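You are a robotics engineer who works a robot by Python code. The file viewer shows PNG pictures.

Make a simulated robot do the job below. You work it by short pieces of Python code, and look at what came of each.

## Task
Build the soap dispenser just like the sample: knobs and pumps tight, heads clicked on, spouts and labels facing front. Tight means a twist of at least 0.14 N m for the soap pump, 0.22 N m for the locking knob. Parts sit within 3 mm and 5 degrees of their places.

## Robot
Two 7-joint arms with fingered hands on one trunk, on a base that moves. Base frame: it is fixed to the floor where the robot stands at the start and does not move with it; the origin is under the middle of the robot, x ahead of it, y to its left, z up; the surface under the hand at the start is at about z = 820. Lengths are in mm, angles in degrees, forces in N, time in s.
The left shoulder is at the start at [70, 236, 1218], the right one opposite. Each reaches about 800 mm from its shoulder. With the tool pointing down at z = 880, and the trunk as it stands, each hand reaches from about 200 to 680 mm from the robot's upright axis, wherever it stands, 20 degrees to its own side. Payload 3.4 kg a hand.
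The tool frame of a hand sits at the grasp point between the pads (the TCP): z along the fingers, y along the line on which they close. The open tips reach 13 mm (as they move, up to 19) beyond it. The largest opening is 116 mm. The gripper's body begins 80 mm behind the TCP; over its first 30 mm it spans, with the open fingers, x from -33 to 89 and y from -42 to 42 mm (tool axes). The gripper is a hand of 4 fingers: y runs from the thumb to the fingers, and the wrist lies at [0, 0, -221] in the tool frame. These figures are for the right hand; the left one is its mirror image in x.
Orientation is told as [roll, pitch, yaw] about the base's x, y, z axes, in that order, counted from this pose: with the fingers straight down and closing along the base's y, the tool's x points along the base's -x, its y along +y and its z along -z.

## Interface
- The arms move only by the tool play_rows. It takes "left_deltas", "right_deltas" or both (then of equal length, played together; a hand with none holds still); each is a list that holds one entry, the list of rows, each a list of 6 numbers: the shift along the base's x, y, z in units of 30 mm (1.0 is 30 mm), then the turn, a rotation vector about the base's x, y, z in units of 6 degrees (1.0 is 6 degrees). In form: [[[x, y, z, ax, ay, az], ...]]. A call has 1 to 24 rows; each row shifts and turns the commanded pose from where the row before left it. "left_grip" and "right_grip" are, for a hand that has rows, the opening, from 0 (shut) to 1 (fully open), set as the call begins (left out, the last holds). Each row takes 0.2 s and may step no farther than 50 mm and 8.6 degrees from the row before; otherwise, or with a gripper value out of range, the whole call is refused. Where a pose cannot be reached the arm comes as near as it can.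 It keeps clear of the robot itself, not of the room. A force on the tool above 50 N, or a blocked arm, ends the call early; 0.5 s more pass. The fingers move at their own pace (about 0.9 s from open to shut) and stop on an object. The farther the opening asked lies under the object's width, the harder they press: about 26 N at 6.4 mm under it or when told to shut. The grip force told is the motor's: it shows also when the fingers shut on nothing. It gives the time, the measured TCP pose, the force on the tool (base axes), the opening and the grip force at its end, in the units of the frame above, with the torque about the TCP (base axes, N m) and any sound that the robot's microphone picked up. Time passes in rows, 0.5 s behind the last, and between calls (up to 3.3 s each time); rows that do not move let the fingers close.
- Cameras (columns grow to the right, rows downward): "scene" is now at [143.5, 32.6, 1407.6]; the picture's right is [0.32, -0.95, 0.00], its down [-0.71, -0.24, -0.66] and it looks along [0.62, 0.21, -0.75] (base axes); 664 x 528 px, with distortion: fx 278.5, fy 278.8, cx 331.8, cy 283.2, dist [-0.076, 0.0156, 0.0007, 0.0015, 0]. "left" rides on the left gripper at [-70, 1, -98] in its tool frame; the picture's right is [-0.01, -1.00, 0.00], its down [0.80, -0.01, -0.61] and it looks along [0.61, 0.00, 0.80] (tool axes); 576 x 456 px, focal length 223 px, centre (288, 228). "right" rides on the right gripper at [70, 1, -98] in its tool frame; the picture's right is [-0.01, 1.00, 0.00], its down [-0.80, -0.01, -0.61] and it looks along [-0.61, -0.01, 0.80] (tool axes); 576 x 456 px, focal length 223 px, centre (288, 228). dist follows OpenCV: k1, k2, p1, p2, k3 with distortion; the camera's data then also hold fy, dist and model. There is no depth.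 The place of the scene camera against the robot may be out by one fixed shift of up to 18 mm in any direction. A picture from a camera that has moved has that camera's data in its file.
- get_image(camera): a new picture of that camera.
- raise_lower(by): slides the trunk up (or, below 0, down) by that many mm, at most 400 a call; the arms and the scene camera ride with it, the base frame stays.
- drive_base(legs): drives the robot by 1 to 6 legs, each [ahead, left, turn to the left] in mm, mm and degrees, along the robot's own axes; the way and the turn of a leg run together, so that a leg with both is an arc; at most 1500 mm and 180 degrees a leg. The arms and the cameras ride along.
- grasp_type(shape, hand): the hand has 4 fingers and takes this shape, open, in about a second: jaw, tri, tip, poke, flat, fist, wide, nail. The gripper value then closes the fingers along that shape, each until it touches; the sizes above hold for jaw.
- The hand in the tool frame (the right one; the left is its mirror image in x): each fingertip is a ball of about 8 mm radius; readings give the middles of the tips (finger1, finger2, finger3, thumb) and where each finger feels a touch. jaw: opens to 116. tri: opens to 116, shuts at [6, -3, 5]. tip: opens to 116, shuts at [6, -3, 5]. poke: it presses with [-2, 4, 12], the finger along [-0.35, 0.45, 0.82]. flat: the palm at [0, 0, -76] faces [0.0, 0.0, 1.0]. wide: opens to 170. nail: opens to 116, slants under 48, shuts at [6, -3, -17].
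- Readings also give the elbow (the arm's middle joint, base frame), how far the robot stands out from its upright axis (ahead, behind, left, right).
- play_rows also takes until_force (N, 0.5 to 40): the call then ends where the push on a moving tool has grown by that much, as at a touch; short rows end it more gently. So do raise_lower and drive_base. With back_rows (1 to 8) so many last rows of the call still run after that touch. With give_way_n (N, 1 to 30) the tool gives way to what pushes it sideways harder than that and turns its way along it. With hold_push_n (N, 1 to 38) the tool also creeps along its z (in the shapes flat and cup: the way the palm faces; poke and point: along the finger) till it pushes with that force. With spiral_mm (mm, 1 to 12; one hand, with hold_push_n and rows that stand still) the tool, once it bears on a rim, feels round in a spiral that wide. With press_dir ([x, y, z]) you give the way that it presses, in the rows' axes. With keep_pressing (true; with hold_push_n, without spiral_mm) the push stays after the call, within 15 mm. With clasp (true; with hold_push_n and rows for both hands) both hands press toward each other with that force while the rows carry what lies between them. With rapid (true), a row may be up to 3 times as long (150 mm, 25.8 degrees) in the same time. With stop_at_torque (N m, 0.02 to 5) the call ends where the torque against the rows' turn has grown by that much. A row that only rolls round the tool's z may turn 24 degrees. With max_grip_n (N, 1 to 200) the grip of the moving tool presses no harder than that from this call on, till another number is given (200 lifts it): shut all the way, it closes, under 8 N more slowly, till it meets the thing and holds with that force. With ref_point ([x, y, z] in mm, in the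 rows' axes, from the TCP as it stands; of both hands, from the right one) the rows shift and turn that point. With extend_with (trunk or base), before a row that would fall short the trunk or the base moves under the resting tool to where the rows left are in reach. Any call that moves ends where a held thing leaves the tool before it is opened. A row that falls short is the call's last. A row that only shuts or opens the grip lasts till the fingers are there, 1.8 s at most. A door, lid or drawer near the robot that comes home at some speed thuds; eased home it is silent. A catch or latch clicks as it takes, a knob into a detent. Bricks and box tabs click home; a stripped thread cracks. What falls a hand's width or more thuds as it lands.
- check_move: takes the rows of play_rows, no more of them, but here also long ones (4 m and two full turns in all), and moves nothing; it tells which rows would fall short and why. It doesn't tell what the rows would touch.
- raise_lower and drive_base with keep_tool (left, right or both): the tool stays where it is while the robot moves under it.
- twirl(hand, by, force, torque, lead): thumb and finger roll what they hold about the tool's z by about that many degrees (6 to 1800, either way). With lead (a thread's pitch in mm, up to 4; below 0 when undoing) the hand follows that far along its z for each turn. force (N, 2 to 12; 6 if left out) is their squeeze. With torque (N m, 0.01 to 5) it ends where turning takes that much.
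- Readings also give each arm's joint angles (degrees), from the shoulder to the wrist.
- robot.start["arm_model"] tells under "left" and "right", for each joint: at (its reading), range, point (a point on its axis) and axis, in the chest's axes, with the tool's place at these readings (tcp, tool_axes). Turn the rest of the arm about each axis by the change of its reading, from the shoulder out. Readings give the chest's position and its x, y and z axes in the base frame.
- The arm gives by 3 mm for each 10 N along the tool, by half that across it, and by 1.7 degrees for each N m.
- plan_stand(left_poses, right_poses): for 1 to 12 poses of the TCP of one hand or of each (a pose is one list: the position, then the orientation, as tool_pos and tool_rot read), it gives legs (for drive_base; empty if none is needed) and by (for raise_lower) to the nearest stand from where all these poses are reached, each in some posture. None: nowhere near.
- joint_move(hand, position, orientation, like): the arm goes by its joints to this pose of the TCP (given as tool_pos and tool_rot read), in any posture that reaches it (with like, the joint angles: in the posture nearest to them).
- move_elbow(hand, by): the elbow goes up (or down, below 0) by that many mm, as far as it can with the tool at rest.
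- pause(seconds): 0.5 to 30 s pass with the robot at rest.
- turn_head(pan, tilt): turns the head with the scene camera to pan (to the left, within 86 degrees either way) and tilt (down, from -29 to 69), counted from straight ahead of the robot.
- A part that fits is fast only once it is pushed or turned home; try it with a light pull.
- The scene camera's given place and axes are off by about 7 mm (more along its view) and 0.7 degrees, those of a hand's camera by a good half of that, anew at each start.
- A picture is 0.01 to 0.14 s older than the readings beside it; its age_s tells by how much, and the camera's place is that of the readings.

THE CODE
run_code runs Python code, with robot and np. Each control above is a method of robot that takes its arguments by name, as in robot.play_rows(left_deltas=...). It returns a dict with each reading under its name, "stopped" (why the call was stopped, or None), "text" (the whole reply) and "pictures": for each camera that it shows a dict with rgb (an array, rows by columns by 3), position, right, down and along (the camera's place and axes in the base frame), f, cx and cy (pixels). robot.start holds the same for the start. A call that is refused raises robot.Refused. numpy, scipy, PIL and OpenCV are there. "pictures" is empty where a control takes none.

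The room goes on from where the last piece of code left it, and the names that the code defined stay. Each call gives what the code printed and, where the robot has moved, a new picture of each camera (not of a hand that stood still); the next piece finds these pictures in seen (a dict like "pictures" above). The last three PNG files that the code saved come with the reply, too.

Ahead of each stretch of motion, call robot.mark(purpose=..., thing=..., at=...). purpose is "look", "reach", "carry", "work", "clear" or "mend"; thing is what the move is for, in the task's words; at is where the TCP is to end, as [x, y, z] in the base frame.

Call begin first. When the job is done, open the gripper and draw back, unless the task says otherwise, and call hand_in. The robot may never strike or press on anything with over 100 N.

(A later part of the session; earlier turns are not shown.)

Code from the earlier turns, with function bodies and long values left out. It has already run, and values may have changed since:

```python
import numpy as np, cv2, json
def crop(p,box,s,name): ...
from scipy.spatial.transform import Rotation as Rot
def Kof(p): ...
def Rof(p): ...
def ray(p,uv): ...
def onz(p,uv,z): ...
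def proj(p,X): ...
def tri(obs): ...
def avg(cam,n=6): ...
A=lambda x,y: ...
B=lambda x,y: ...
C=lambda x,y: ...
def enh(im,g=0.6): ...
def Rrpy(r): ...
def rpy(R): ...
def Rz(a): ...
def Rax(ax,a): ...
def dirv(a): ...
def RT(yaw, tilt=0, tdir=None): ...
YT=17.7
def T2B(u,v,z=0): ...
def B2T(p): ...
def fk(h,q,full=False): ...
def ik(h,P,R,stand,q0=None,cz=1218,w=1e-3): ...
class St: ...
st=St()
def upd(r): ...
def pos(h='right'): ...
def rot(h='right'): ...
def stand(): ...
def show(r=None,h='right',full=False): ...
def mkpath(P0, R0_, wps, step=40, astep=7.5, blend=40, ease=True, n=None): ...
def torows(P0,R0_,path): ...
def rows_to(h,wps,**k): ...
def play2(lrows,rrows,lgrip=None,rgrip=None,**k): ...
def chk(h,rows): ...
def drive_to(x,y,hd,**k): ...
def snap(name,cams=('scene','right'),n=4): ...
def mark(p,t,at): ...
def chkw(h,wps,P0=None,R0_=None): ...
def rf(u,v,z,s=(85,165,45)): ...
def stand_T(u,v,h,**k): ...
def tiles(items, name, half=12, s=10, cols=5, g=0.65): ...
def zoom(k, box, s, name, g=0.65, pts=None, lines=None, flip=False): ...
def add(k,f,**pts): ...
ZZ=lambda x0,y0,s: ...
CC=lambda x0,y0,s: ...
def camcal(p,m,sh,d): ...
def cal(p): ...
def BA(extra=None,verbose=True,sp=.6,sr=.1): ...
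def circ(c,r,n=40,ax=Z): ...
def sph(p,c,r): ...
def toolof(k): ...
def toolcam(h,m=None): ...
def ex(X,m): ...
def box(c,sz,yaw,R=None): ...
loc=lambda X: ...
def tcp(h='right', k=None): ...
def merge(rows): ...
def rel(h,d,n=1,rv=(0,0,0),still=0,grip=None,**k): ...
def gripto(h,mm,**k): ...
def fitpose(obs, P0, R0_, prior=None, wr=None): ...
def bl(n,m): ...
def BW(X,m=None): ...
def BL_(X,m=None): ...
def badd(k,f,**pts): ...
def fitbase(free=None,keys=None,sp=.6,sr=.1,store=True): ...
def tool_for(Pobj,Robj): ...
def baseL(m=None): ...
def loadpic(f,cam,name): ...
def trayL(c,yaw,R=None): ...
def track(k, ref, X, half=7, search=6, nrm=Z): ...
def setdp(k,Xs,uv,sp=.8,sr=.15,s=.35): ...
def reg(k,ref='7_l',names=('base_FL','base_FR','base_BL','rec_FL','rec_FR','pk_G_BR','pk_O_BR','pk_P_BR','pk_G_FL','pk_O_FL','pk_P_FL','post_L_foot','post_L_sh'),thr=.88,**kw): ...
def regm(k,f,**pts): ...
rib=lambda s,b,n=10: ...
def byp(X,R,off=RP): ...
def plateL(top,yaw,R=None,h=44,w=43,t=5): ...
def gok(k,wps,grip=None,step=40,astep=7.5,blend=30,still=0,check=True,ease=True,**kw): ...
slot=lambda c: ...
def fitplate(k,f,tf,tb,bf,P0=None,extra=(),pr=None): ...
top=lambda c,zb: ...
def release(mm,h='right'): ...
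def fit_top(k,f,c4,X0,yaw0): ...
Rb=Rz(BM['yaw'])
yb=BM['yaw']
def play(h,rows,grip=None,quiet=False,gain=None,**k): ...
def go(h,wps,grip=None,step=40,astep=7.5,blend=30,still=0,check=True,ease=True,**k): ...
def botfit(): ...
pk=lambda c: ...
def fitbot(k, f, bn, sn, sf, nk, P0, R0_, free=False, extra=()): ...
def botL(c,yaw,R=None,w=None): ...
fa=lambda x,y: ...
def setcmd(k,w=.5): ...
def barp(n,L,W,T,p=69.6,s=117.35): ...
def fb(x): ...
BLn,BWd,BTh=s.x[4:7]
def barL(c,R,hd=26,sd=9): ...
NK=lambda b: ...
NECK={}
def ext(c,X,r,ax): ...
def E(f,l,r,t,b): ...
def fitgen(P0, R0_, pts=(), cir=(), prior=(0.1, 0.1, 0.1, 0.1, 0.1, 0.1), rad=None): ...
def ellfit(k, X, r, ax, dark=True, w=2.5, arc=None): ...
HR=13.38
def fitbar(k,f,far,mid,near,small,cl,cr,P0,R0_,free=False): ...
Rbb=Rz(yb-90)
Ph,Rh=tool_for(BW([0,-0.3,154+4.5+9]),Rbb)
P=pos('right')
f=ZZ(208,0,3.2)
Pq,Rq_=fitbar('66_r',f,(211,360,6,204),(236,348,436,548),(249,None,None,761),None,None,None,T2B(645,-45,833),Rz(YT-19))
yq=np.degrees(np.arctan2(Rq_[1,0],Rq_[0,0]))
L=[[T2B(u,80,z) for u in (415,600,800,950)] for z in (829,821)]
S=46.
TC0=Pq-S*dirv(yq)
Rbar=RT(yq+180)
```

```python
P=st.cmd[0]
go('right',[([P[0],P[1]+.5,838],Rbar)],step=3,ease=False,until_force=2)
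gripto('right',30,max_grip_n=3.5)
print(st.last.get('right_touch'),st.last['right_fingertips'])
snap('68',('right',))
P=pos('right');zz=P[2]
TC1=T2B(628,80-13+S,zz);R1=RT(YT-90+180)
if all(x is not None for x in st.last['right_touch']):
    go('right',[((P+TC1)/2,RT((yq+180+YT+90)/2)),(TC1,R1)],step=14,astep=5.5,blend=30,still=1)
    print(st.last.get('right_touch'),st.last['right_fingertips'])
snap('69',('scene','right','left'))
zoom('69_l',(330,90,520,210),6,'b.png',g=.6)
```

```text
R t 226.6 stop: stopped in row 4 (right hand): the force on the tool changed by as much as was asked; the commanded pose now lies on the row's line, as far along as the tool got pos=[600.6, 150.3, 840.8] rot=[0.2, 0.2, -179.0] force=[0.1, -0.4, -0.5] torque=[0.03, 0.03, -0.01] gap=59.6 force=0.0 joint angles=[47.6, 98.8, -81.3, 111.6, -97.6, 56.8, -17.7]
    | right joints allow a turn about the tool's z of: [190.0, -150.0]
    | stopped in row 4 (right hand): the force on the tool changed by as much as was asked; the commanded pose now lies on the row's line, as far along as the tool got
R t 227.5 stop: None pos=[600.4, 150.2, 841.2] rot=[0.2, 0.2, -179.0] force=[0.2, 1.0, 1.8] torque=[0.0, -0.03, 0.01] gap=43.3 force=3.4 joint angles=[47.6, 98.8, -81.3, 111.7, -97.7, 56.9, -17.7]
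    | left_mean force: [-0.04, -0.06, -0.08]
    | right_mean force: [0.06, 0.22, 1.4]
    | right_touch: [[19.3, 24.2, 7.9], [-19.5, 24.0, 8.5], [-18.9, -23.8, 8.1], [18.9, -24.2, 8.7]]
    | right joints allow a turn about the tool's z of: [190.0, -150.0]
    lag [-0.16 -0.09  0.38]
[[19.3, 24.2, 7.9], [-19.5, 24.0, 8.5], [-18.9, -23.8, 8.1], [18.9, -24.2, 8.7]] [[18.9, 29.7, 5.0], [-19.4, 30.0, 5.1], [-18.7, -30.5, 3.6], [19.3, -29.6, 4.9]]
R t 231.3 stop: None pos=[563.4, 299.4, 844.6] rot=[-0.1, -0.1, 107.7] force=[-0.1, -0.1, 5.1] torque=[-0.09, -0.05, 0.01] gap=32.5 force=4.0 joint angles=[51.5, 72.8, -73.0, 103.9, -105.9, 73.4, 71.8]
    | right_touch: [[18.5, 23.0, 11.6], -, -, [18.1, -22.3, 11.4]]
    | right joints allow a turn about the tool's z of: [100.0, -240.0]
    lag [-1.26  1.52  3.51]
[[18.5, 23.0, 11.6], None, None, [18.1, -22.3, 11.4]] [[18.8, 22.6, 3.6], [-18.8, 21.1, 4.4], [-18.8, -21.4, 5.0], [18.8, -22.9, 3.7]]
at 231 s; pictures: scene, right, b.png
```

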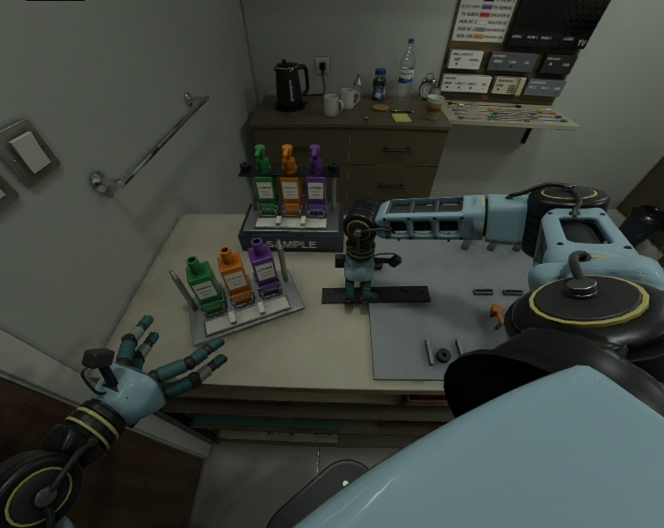

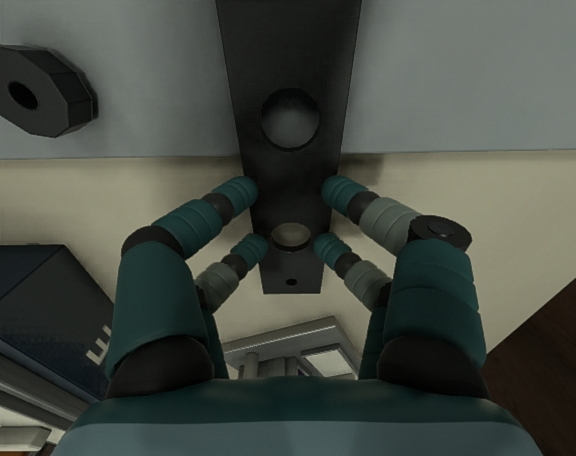

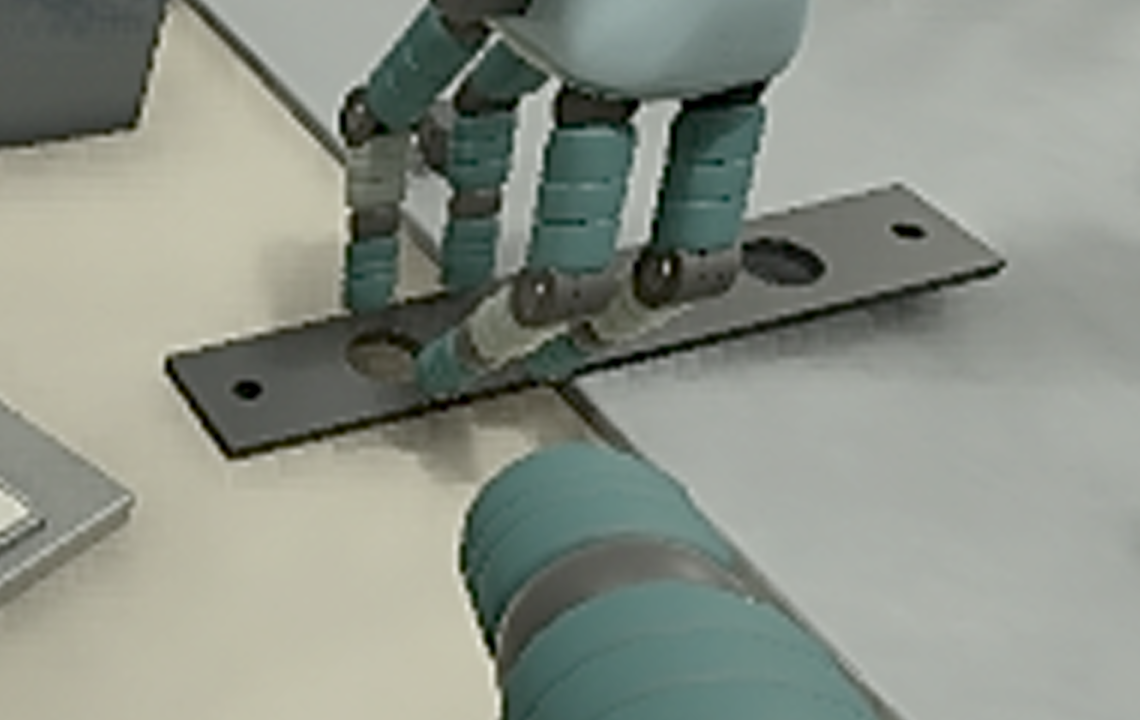

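```python
release(60)
snap('70',('right','left'))
zoom('70_l',(330,90,520,210),6,'b.png',g=.6)
zoom('70_r',(208,0,368,330),3.5,'a.png',g=.5)
```

```text
R t 232.8 stop: None pos=[563.4, 299.6, 844.3] rot=[0.0, -0.2, 107.8] force=[-0.2, 0.1, 0.1] torque=[0.02, -0.02, -0.01] gap=60.0 force=0.0 joint angles=[51.5, 72.8, -73.0, 104.0, -105.8, 73.3, 71.7]
    | left_mean force: [-0.09, -0.02, 0.17]
    | right_mean force: [-0.18, -0.23, 1.31]
    | right joints allow a turn about the tool's z of: [100.0, -240.0]
    lag [-0.95  0.82  2.79]
tips [[18.7, 37.7, 5.1], [-19.4, 38.0, 5.0], [-18.9, -37.5, 5.3], [18.3, -37.8, 4.0]]
at 233 s; pictures: scene, right, b.png, a.png
```

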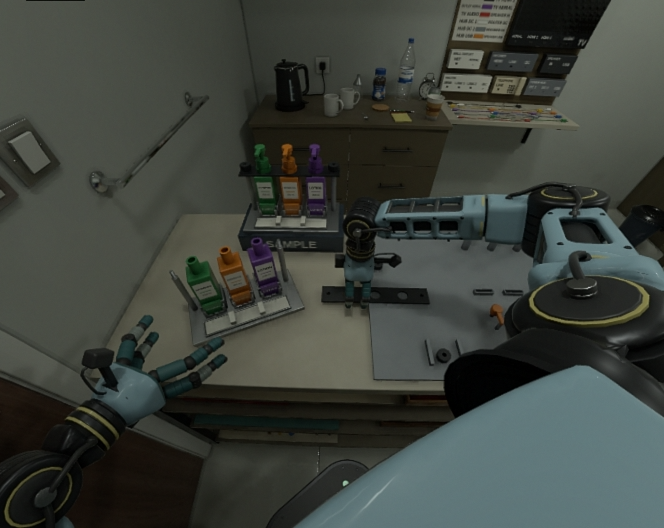

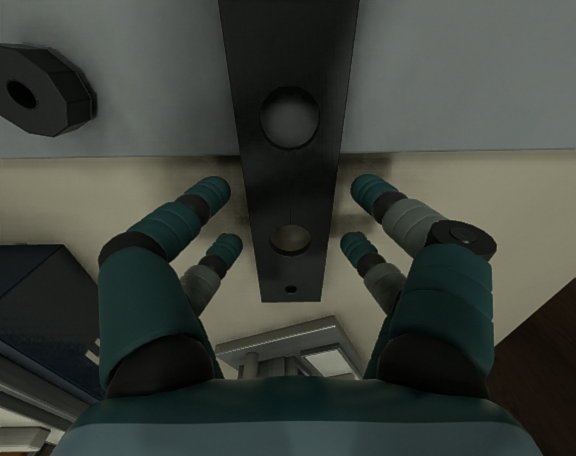

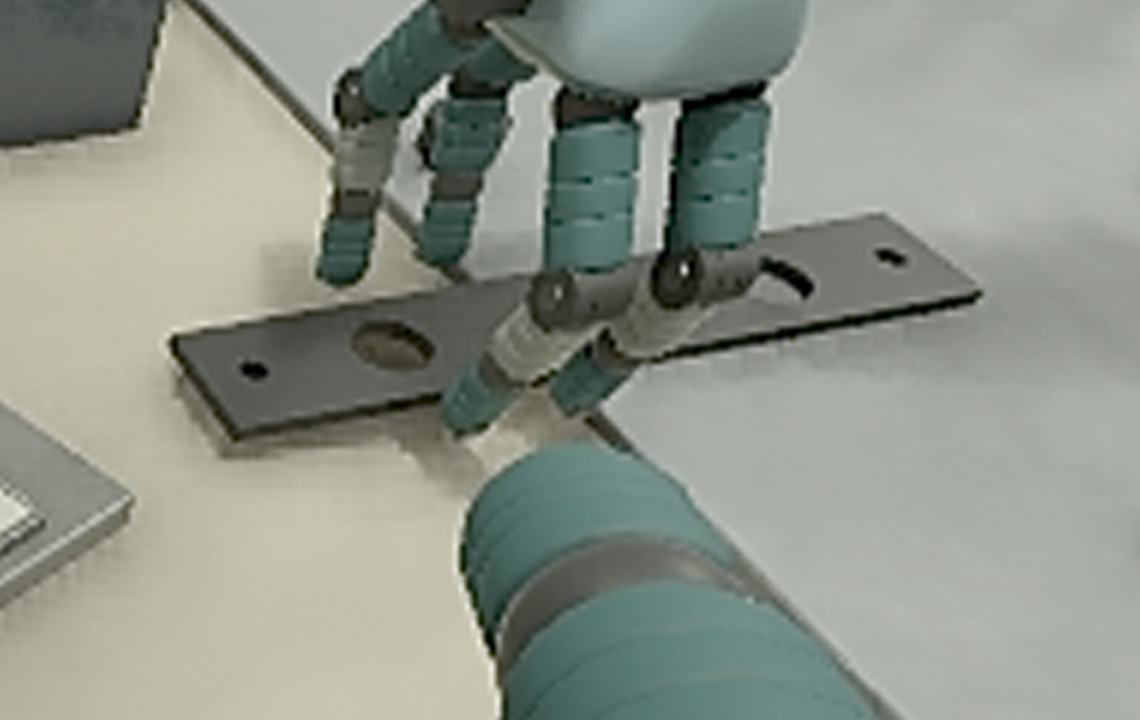

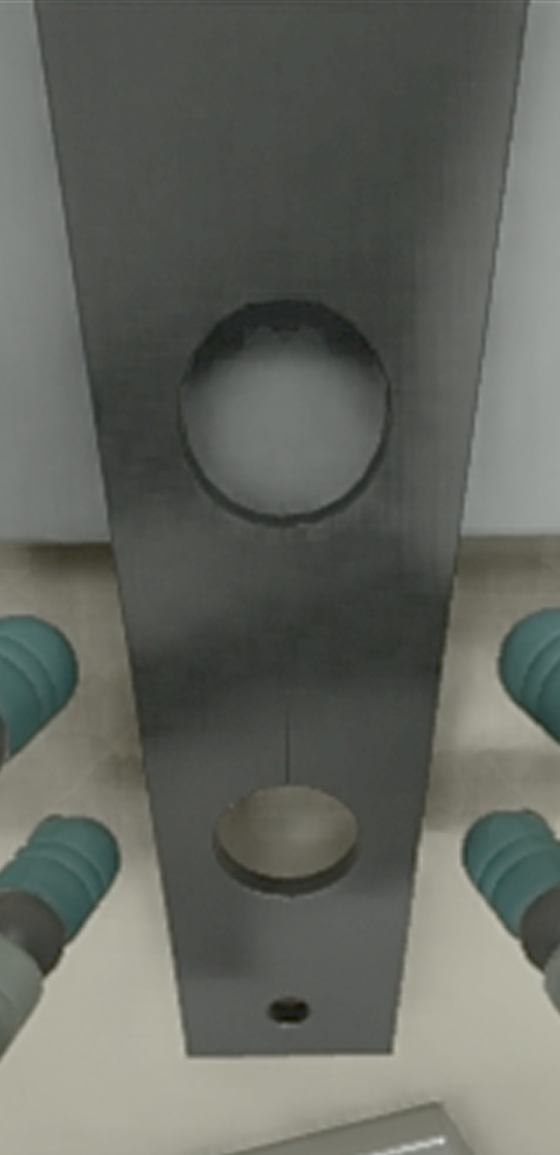

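```python
f=ZZ(208,0,3.5)
Pq,Rq_=fitbar('70_r',f,None,(178,393,297,529),(212,361,783,897),(289,1010),(187,1056),(393,1054),T2B(628,67,833),Rz(YT-90))
Pt,Rt_=toolof('70_r');yq=np.degrees(np.arctan2(Rq_[1,0],Rq_[0,0]));print('bar in tool',Rt_.T@(Pq-Pt),yq+180,rpy(Rt_),Pq)
for u in ((60,542),(510,535)): X=onz(cal('70_r'),f(*u),Pq[2]-4.4);print('edge in tool',Rt_.T@(X-Pt),B2T(X))
print(st.cmd[0],Pt)
```

```text
res [-0.   0.5 -0.4 -0.3 -0.  -0.4 -0.1 -0.2 -0.2  0.3  0.3  0.4  0.2 -0.1] rad 0.0
bar in tool [50.01 -0.06  9.86] 107.73750785012588 [  0.12  -0.07 107.8 ] [577.85 251.62 833.75]
edge in tool [ 33.86 -32.21  14.22] [659.11  80.23 829.35]
edge in tool [33.96 31.78 14.35] [595.12  80.02 829.35]
[563.92 298.58 841.2 ] [562.53 299.21 843.68]
at 233 s; pictures: none, as the robot has not moved
```

```python
mark('reach','black bar',[563.4,299.6,836.5])
rel('right',[0,0,-7.5],3,until_force=2)
snap('71',('right',));print(toolof('71_r')[0])
zoom('71_r',(208,0,368,330),3.5,'a.png',g=.5,lines=barL(Pq,Rq_,26.8))
```

```text
R t 234.0 stop: None pos=[564.3, 298.2, 836.1] rot=[0.0, -0.2, 107.8] force=[1.0, 0.4, 0.1] torque=[0.0, 0.01, 0.03] gap=60.1 force=0.0 joint angles=[50.7, 72.5, -73.3, 103.2, -106.4, 72.2, 71.4]
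    | right joints allow a turn about the tool's z of: [100.0, -240.0]
    lag [ 0.3  -0.01  1.63]
[564.13 298.94 834.55]
at 234 s; pictures: scene, right, a.png
```

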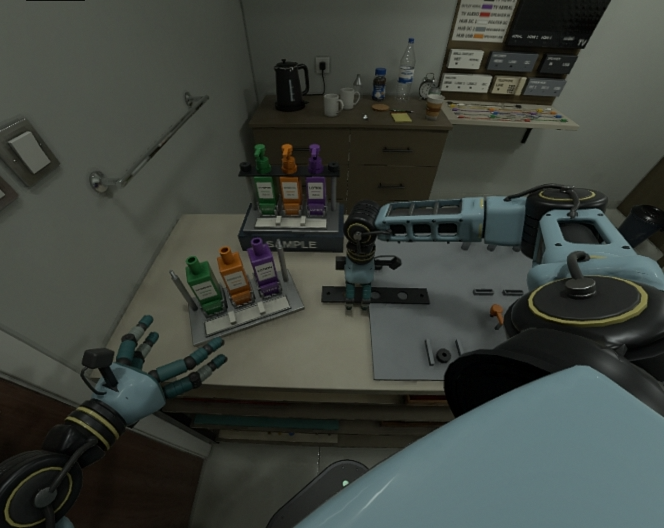

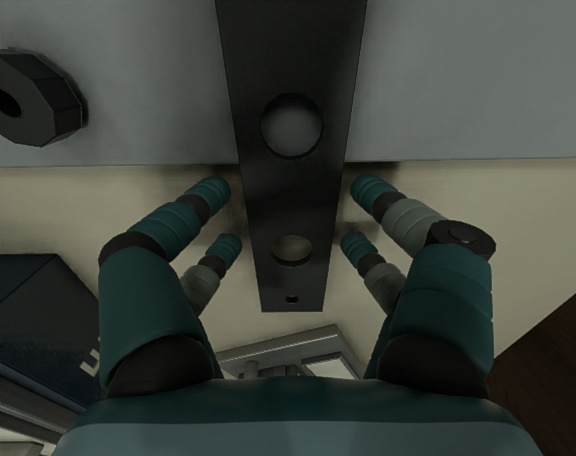

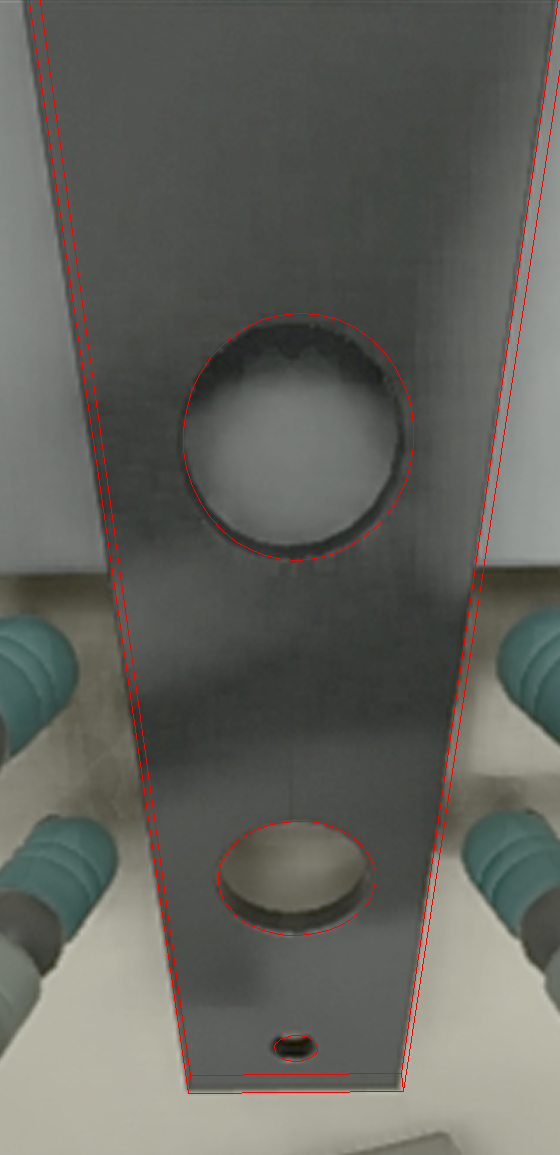

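```python
gripto('right',20,max_grip_n=16)
print(st.last.get('right_touch'),st.last['right_fingertips'])
snap('72',('right',))
mark('carry','black bar',BW([0,50,124]))
if all(x is not None and abs(x[2]-4.8)<2.2 for x in st.last['right_touch']):
    rel('right',[0,0,14],2,still=2)
    print(st.last.get('right_touch'),st.last['right_fingertips'])
snap('73',('right','left'))
zoom('72_r',(208,0,368,330),3.5,'a.png',g=.5)
zoom('73_r',(208,0,368,330),3.5,'b.png',g=.5)
zoom('73_l',(330,90,520,210),6,'c.png',g=.6)
```

```text
R t 235.3 stop: None pos=[564.3, 298.0, 835.8] rot=[0.0, -0.2, 107.8] force=[-0.2, 0.3, -0.3] torque=[0.04, 0.0, -0.02] gap=42.4 force=16.4 joint angles=[50.7, 72.5, -73.3, 103.2, -106.3, 72.1, 71.4]
    | left_mean force: [-0.15, -0.24, -0.03]
    | right_mean force: [0.09, 0.24, 0.34]
    | right_touch: [[19.2, 24.9, 5.2], [-18.5, 24.7, 4.8], [-19.5, -22.2, 5.5], [18.6, -22.7, 3.8]]
    | right joints allow a turn about the tool's z of: [100.0, -240.0]
    lag [ 0.21 -0.18  0.74]
[[19.2, 24.9, 5.2], [-18.5, 24.7, 4.8], [-19.5, -22.2, 5.5], [18.6, -22.7, 3.8]] [[19.4, 30.4, 4.8], [-19.1, 29.7, 4.4], [-19.3, -27.4, 4.9], [18.4, -28.1, 4.0]]
R t 236.2 stop: None pos=[565.6, 297.2, 848.9] rot=[0.0, -0.2, 107.7] force=[0.0, -0.8, -1.3] torque=[0.03, -0.01, 0.0] gap=42.4 force=15.2 joint angles=[51.5, 73.9, -72.4, 104.7, -105.3, 73.7, 71.3]
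    | left_mean force: [-0.31, 0.17, 0.08]
    | right_mean force: [-0.21, -0.04, -0.72]
    | right_touch: [[18.9, 25.1, 5.4], [-18.6, 24.4, 5.3], [-19.2, -23.2, 5.4], [18.7, -22.7, 4.0]]
    | right joints allow a turn about the tool's z of: [100.0, -240.0]
    lag [ 1.21 -1.73  1.07]
[[18.9, 25.1, 5.4], [-18.6, 24.4, 5.3], [-19.2, -23.2, 5.4], [18.7, -22.7, 4.0]] [[19.4, 30.4, 4.8], [-19.1, 29.7, 4.4], [-19.3, -27.4, 4.9], [18.4, -28.1, 4.0]]
at 236 s; pictures: scene, right, a.png, b.png, c.png
```

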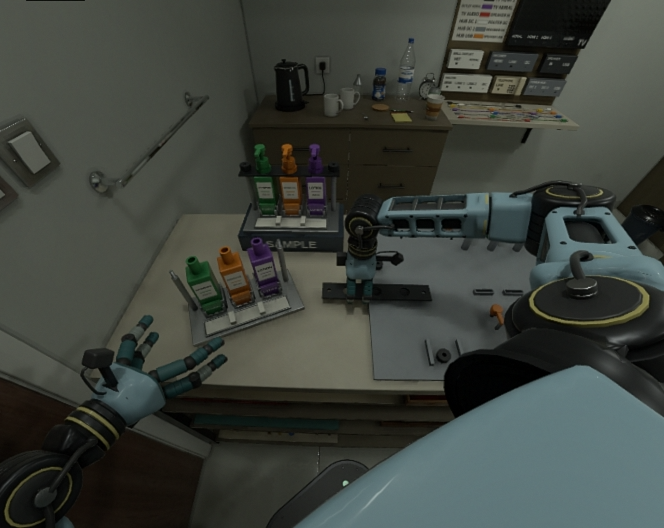

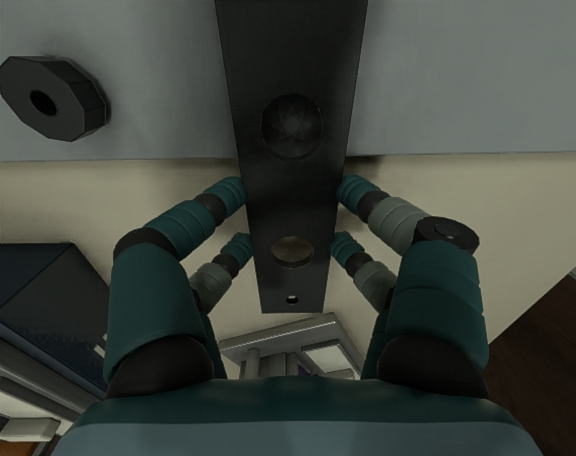

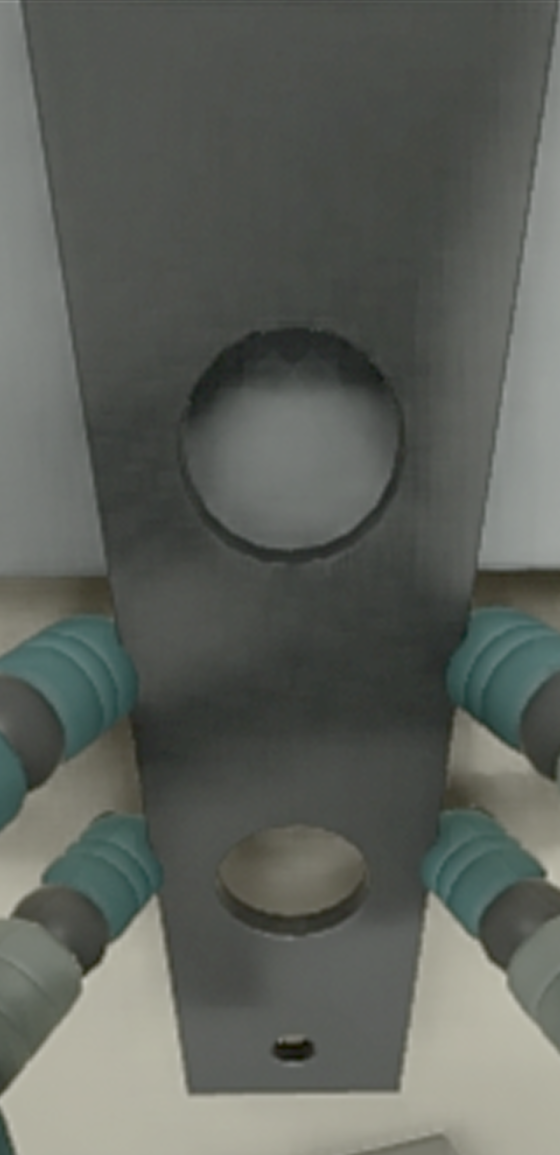

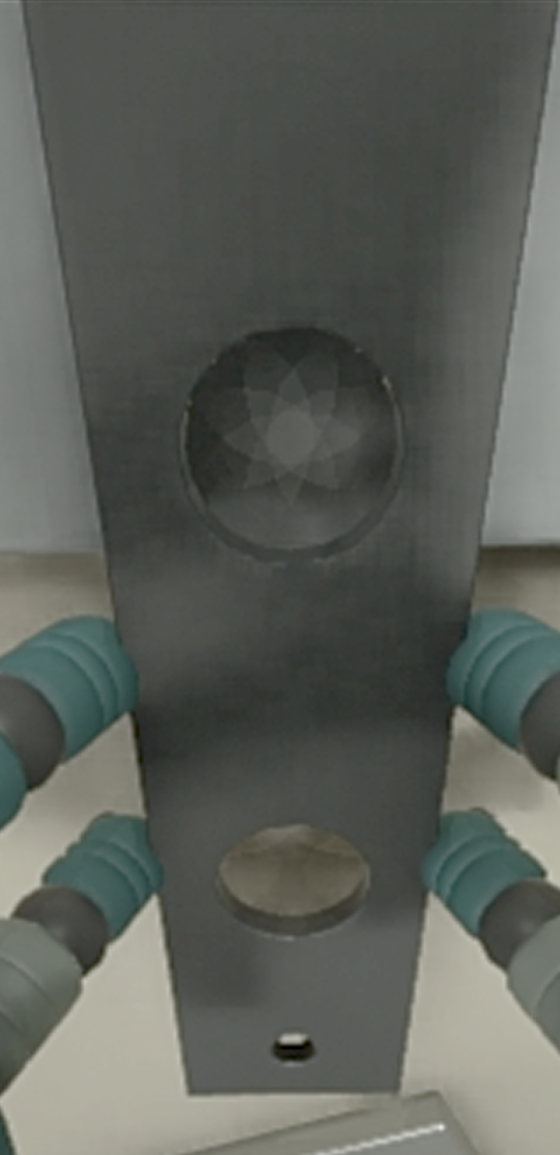

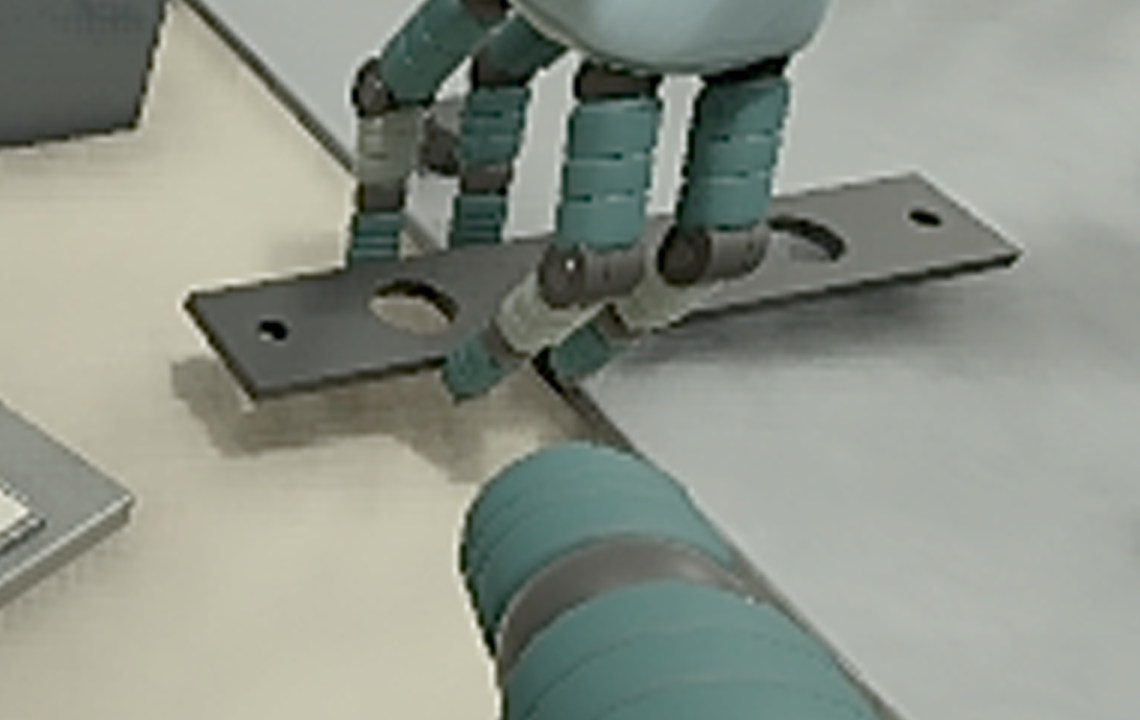

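```python
f=ZZ(208,0,3.5)
Pt,Rt_=toolof('73_r')
Pq,Rq_=fitbar('73_r',f,None,(180,406,326,565),(217,371,824,938),(293,1048),(188,1094),(402,1093),Pt+Rt_@[50,0,2.5],Rz(yq),free=True)
G_t=Rt_.T@(Pq-Pt);G_R=Rt_.T@Rq_;print(G_t,Rot.from_matrix(RT(180)@G_R).as_rotvec(degrees=True))
Ph,Rh=tool_for(BW([0,-0.3,154+4.5+9]),Rbb);print(Ph,rpy(Rh))
P=pos('right')
chkw('right',[(T2B(615,130,1008),RT(115)),(Ph+[0,0,12],Rh),(Ph,Rh),(Ph-[0,0,48],Rh)])
print(ik('right',Ph,Rh,[30.5,141.6,57.5],q0=np.array(st.last['right_joint angles'])))
```

```text
res [ 0.4  0.8 -0.1 -0.2 -0.2 -0.2 -0.  -0.  -0.1  0.3 -0.2  0.1 -0.2 -0.4] rad 0.0
[47.97  0.76  2.15] [-0.38  0.35  0.02]
[ 436.43  608.47 1002.15] [ -0.38   0.35 132.65]
CHK every row is in reach
(array([ 89.16,   5.21, -86.46,  38.88, -93.72,  91.68,  48.45]), np.float64(0.0022934054116701408))
at 236 s; pictures: scene
```

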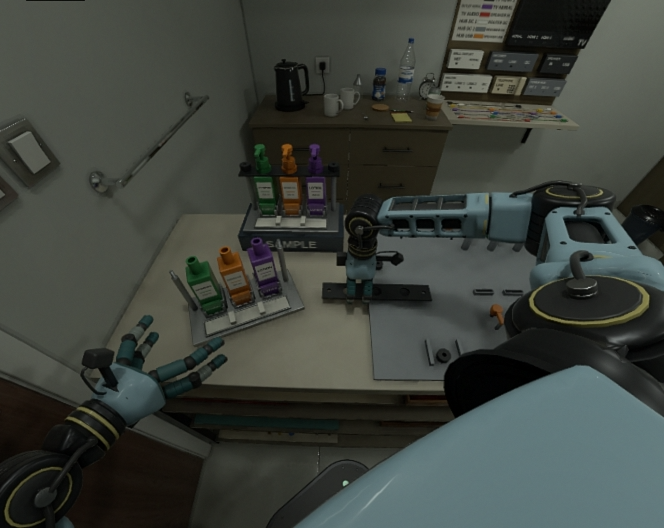

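```python
G_R=toolof('72_r')[1].T@Rz(107.74-180);print(Rot.from_matrix(RT(180)@G_R).as_rotvec(degrees=True))
Ph,Rh=tool_for(BW([0,-0.3,154+4.5+8]),Rbb);print(Ph,rpy(Rh))
go('right',[(T2B(622,118,900),RT(109)),(T2B(612,140,1012),RT(122)),(Ph+[0,0,14],Rh),(Ph,Rh)],step=32,astep=5,blend=35,still=2)
print(st.last.get('right_touch'))
snap('74',('scene','right','left'))
zoom('74_r',(208,0,368,370),3.2,'a.png',g=.5)
zoom('74_l',(120,10,340,160),5,'b.png',g=.6)
```

```text
[ 0.09 -0.   -0.09]
[ 436.38  608.42 1001.44] [  0.09  -0.   132.76]
R t 241.0 stop: None pos=[438.1, 607.7, 1001.1] rot=[0.0, -0.1, 132.5] force=[0.0, -0.2, -0.7] torque=[0.02, 0.07, 0.02] gap=42.4 force=15.7 joint angles=[84.0, 5.3, -72.6, 40.7, -106.8, 96.0, 48.4]
    | left_mean force: [0.03, -0.09, -0.05]
    | right_mean force: [0.17, 0.34, -1.11]
    | right_touch: [[19.1, 24.8, 5.8], [-18.2, 23.9, 5.6], [-19.3, -24.5, 4.5], [19.1, -23.5, 4.4]]
    | right joints allow a turn about the tool's z of: [120.0, -220.0]
    lag [ 0.91  0.39 -0.45]
[[19.1, 24.8, 5.8], [-18.2, 23.9, 5.6], [-19.3, -24.5, 4.5], [19.1, -23.5, 4.4]]
at 241 s; pictures: scene, right, a.png, b.png
```

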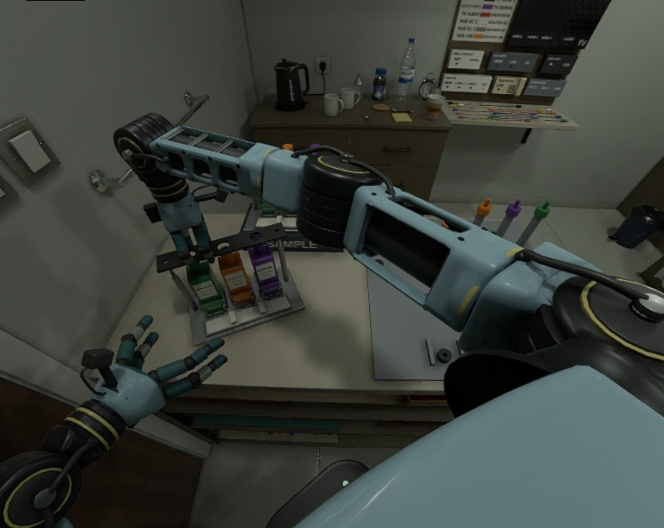

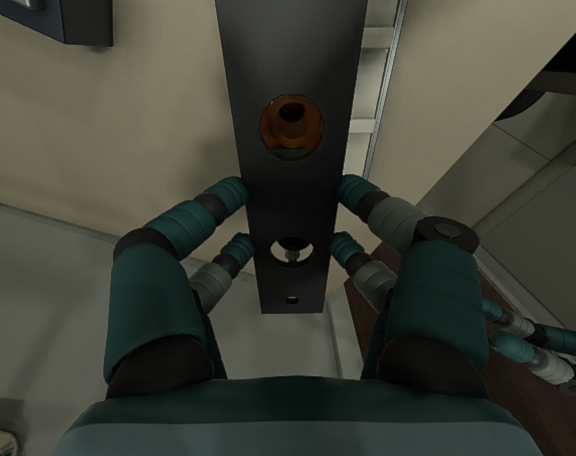

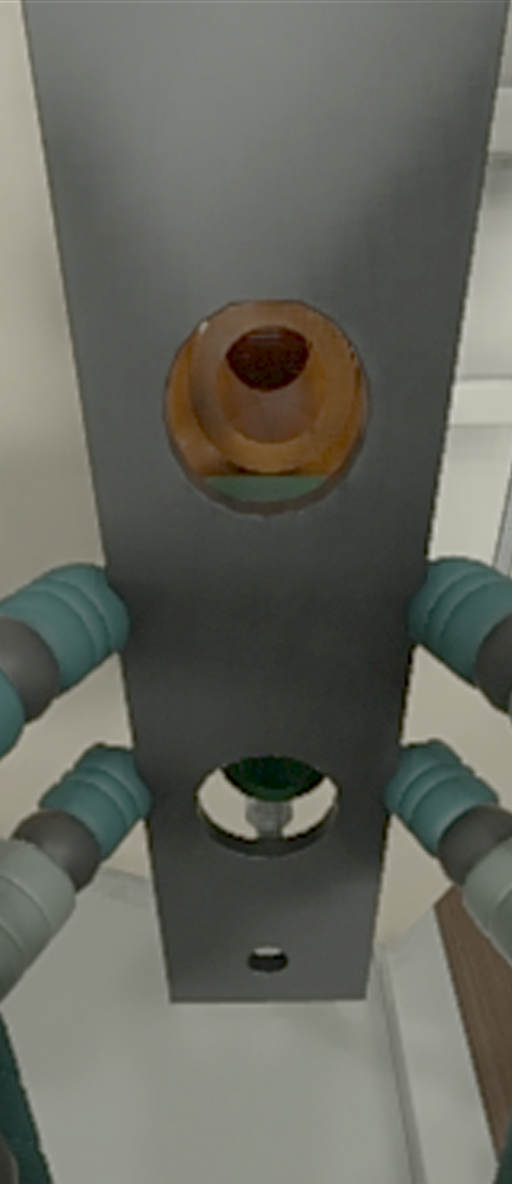

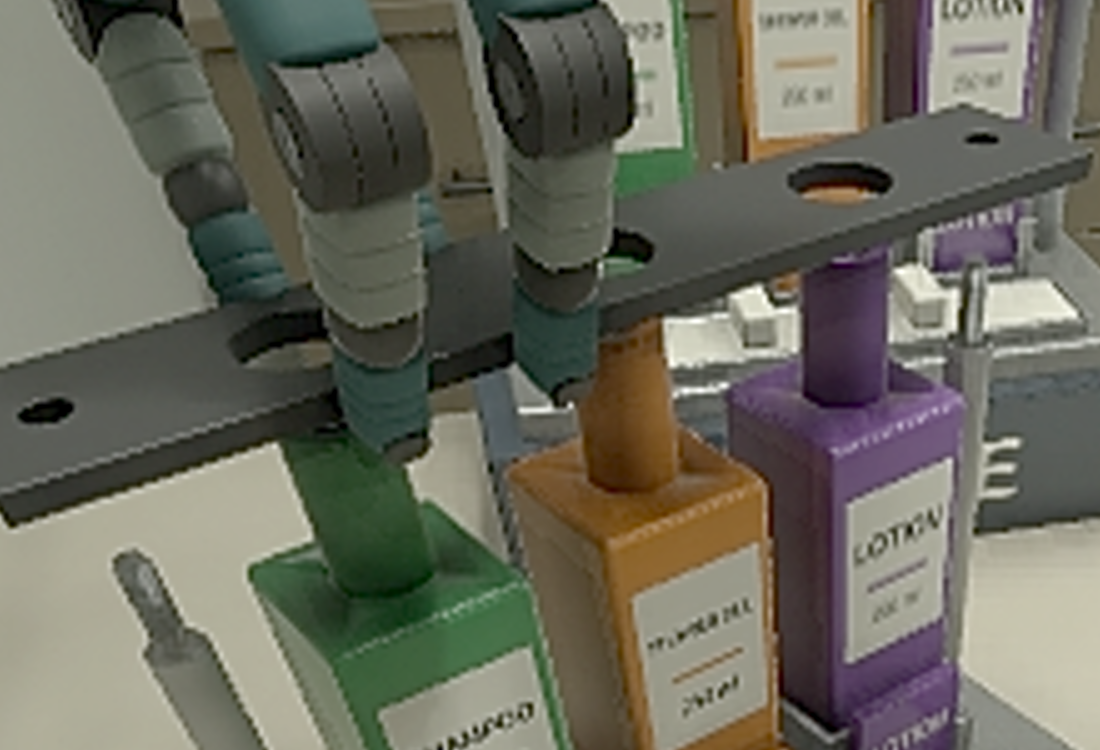

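```python
Pt,Rt_=toolof('74_r');Pq=Pt+Rt_@G_t;Rq_=Rt_@G_R;print(BL_(Pq),Rot.from_matrix(Rbb.T@Rq_).as_rotvec(degrees=True))
NL=lambda:[(circ(BW(NECK[n]),r),(0,255,255)) for n in 'GOP' for r in (12,7.5)]+[(circ(BW([0,b,139.2]),3.7),(0,255,255)) for b in(117.5,-117.5)]
zoom('74_r',(248,80,338,320),5,'a.png',g=.45,lines=NL()+barL(Pq,Rq_,26.8))
zoom('74_l',(100,55,220,165),9,'b.png',g=.6,lines=NL()+barL(Pq,Rq_,26.8))
zoom('74_l',(230,20,350,110),9,'c.png',g=.6,lines=NL()+barL(Pq,Rq_,26.8))
```

```text
[  1.09   0.73 165.89] [ 0.05  0.06 -0.  ]
at 241 s; pictures: a.png, b.png, c.png
```

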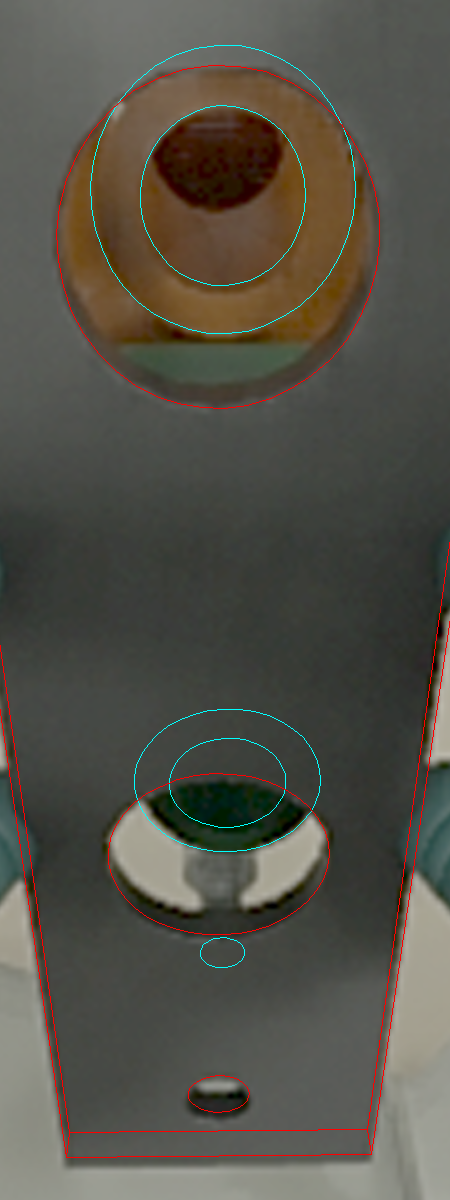

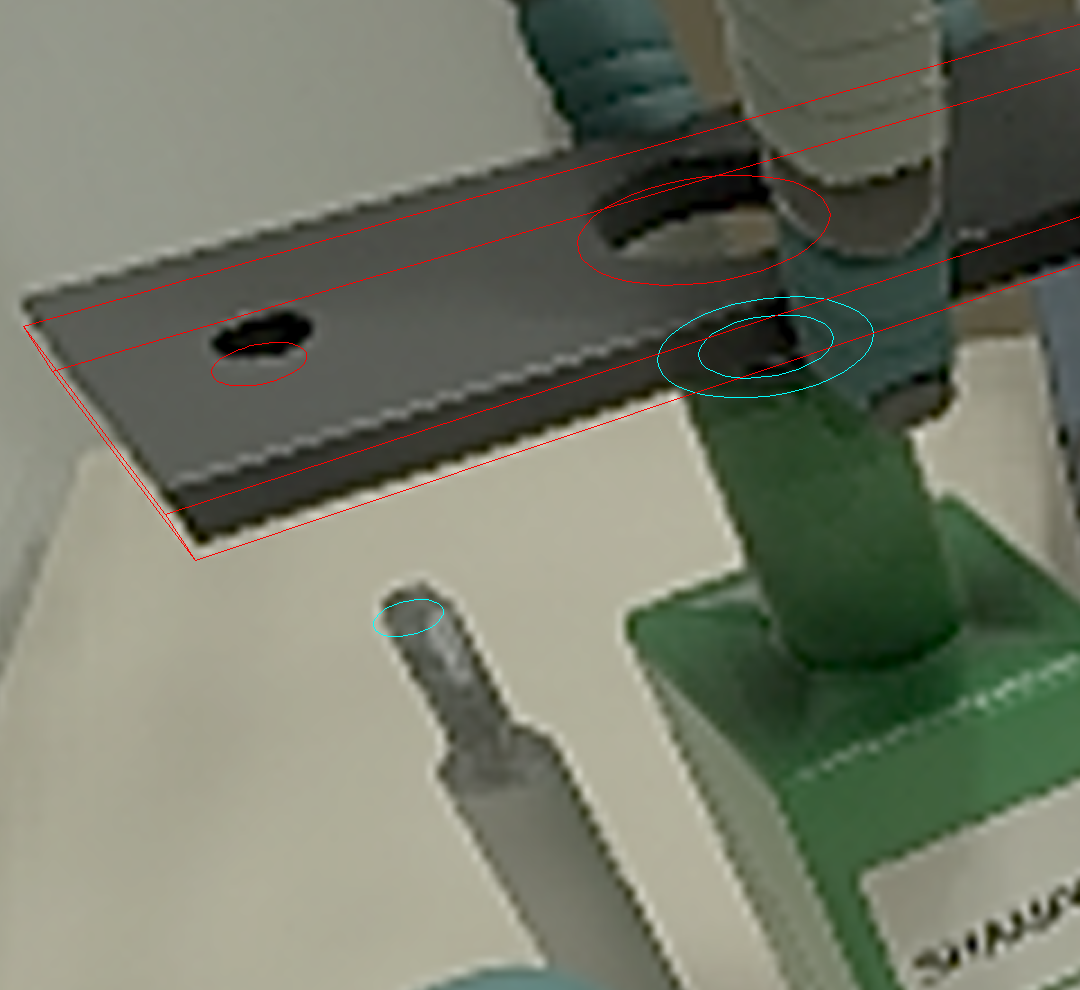

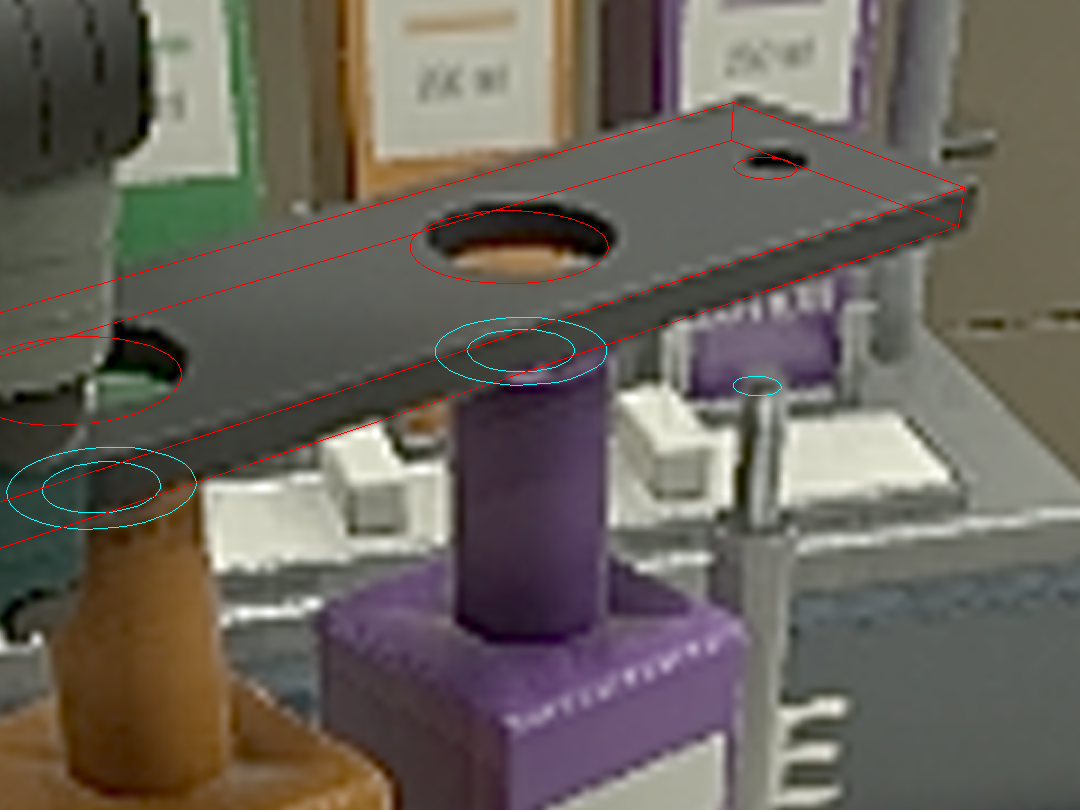

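```python
fa=ZZ(100,55,9);fb_=ZZ(230,20,9);fr=ZZ(248,80,5)
setdp('74_l',BW([[0,117.5,139.2],[0,117.5,119.5],[0,-117.5,139.2],[0,-117.5,119.5]]),np.array([fa(414,604),fa(498,757),fb_(764,385),fb_(755,527)]))
u=proj(cal('74_r'),BW([NECK['O'],NECK['G']]))+np.array([[-.8,.8],[-.4,.2]])
setdp('74_r',BW([NECK['O'],NECK['G'],[0,117.5,119.5]]),np.vstack([u,fr(221,872)]))
L2,W2=BLn/2,BWd/2
lp=[('74_l',(-118,0,0),fa(262,334)),('74_l',(-L2,W2,0),fa(20,299)),('74_l',(-L2,-W2,0),fa(170,487)),('74_l',(-L2,-W2,-4.6),fa(199,545)),('74_l',(118,0,0),fb_(778,159)),('74_l',(69.6,0,0),fb_(521,239)),('74_l',(L2,-W2,0),fb_(977,188)),('74_l',(L2,W2,0),fb_(738,100))]
rp=[('74_r',(-118,0,0),fr(218,1099)),('74_r',(-L2,W2,0),fr(66,1164)),('74_r',(-L2,-W2,0),fr(372,1162))]
rc=[('74_r',(0,0,0),HR,E(fr,55,379,65,408)),('74_r',(-69.6,0,0),HR,E(fr,105,331,775,938))]
for pts,cir in((lp,[]),(rp,rc),(lp+rp,rc)):
    P_,R_=fitgen(Pq,Rq_,pts=pts,cir=cir,prior=(.05,.05,.05,.3,.1,.1));print(BL_(P_),Rot.from_matrix(Rbb.T@R_).as_rotvec(degrees=True),'ends',BL_(P_+R_@[-118,0,0]),BL_(P_+R_@[118,0,0]))
```

```text
reg 74_l 4 pts [-0.64  0.21 -0.46 -0.21 -0.03  0.23] rms 0.21
reg 74_r 3 pts [-0.1  -0.42  0.08 -0.03 -0.04 -0.08] rms 0.17
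res [-0.6  0.7 -0.1 -0.1  0.2  0.2  0.3 -0.8  0.   0.4  0.1 -0.1 -0.3 -0.2  0.4 -0.1] rad 0.0
[ -0.69   0.81 167.07] [0.37 0.55 0.77] ends [ -2.27 118.79 168.2 ] [   0.9  -117.17  165.94]
res [ 0.1  0.6 -0.  -0.2 -0.1 -0.3  0.1 -0.1 -0.1  0.   0.5 -0.4  0.2 -0. ] rad 0.0
[  0.9    0.37 165.9 ] [-0.2   0.45 -0.05] ends [  1.01 118.36 166.83] [   0.8  -117.63  164.98]
res [-0.4  0.8  0.8 -0.1  0.1  0.2  0.2 -0.9  0.2  0.5 -0.   0.  -0.2 -0.1  0.8 -0.1  0.2  0.6  0.   0.1  0.  -0.6 -0.2 -0.2 -0.   0.3  0.4 -0.4  0.4  0.2] rad 0.0
[  0.98   0.35 166.32] [0.39 0.28 0.02] ends [  0.94 118.34 166.89] [   1.02 -117.65  165.74]
at 241 s; pictures: none, as the robot has not moved
```

```python
d=Rb@[-0.9,-0.6,0]
play('right',[np.r_[(d+[0,0,-3])/30,0,0,0].tolist()]+[[0,0,-2.5/30,0,0,0]]*6,until_force=2)
snap('75',('right','left'))
Pt,Rt_=toolof('75_r');Pq=Pt+Rt_@G_t;Rq_=Rt_@G_R;print(BL_(Pq),Rot.from_matrix(Rbb.T@Rq_).as_rotvec(degrees=True))
zoom('75_r',(248,80,338,320),5,'a.png',g=.45)
zoom('75_l',(100,20,350,170),4.5,'b.png',g=.6)
```

```text
R t 243.1 stop: None pos=[435.9, 608.2, 984.3] rot=[0.0, -0.1, 132.5] force=[-0.2, -0.6, -0.9] torque=[0.02, 0.03, -0.01] gap=42.7 force=15.7 joint angles=[82.1, 6.0, -73.2, 42.1, -107.2, 94.5, 49.2]
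    | right_touch: [[19.5, 23.8, 4.2], [-18.7, 24.3, 4.0], [-18.4, -23.5, 5.3], [18.5, -23.6, 3.9]]
    | right joints allow a turn about the tool's z of: [120.0, -220.0]
    lag [-0.41  0.83  0.56]
[ -0.59   0.02 148.58] [-0.02  0.06 -0.11]
at 243 s; pictures: scene, right, a.png, b.png
```

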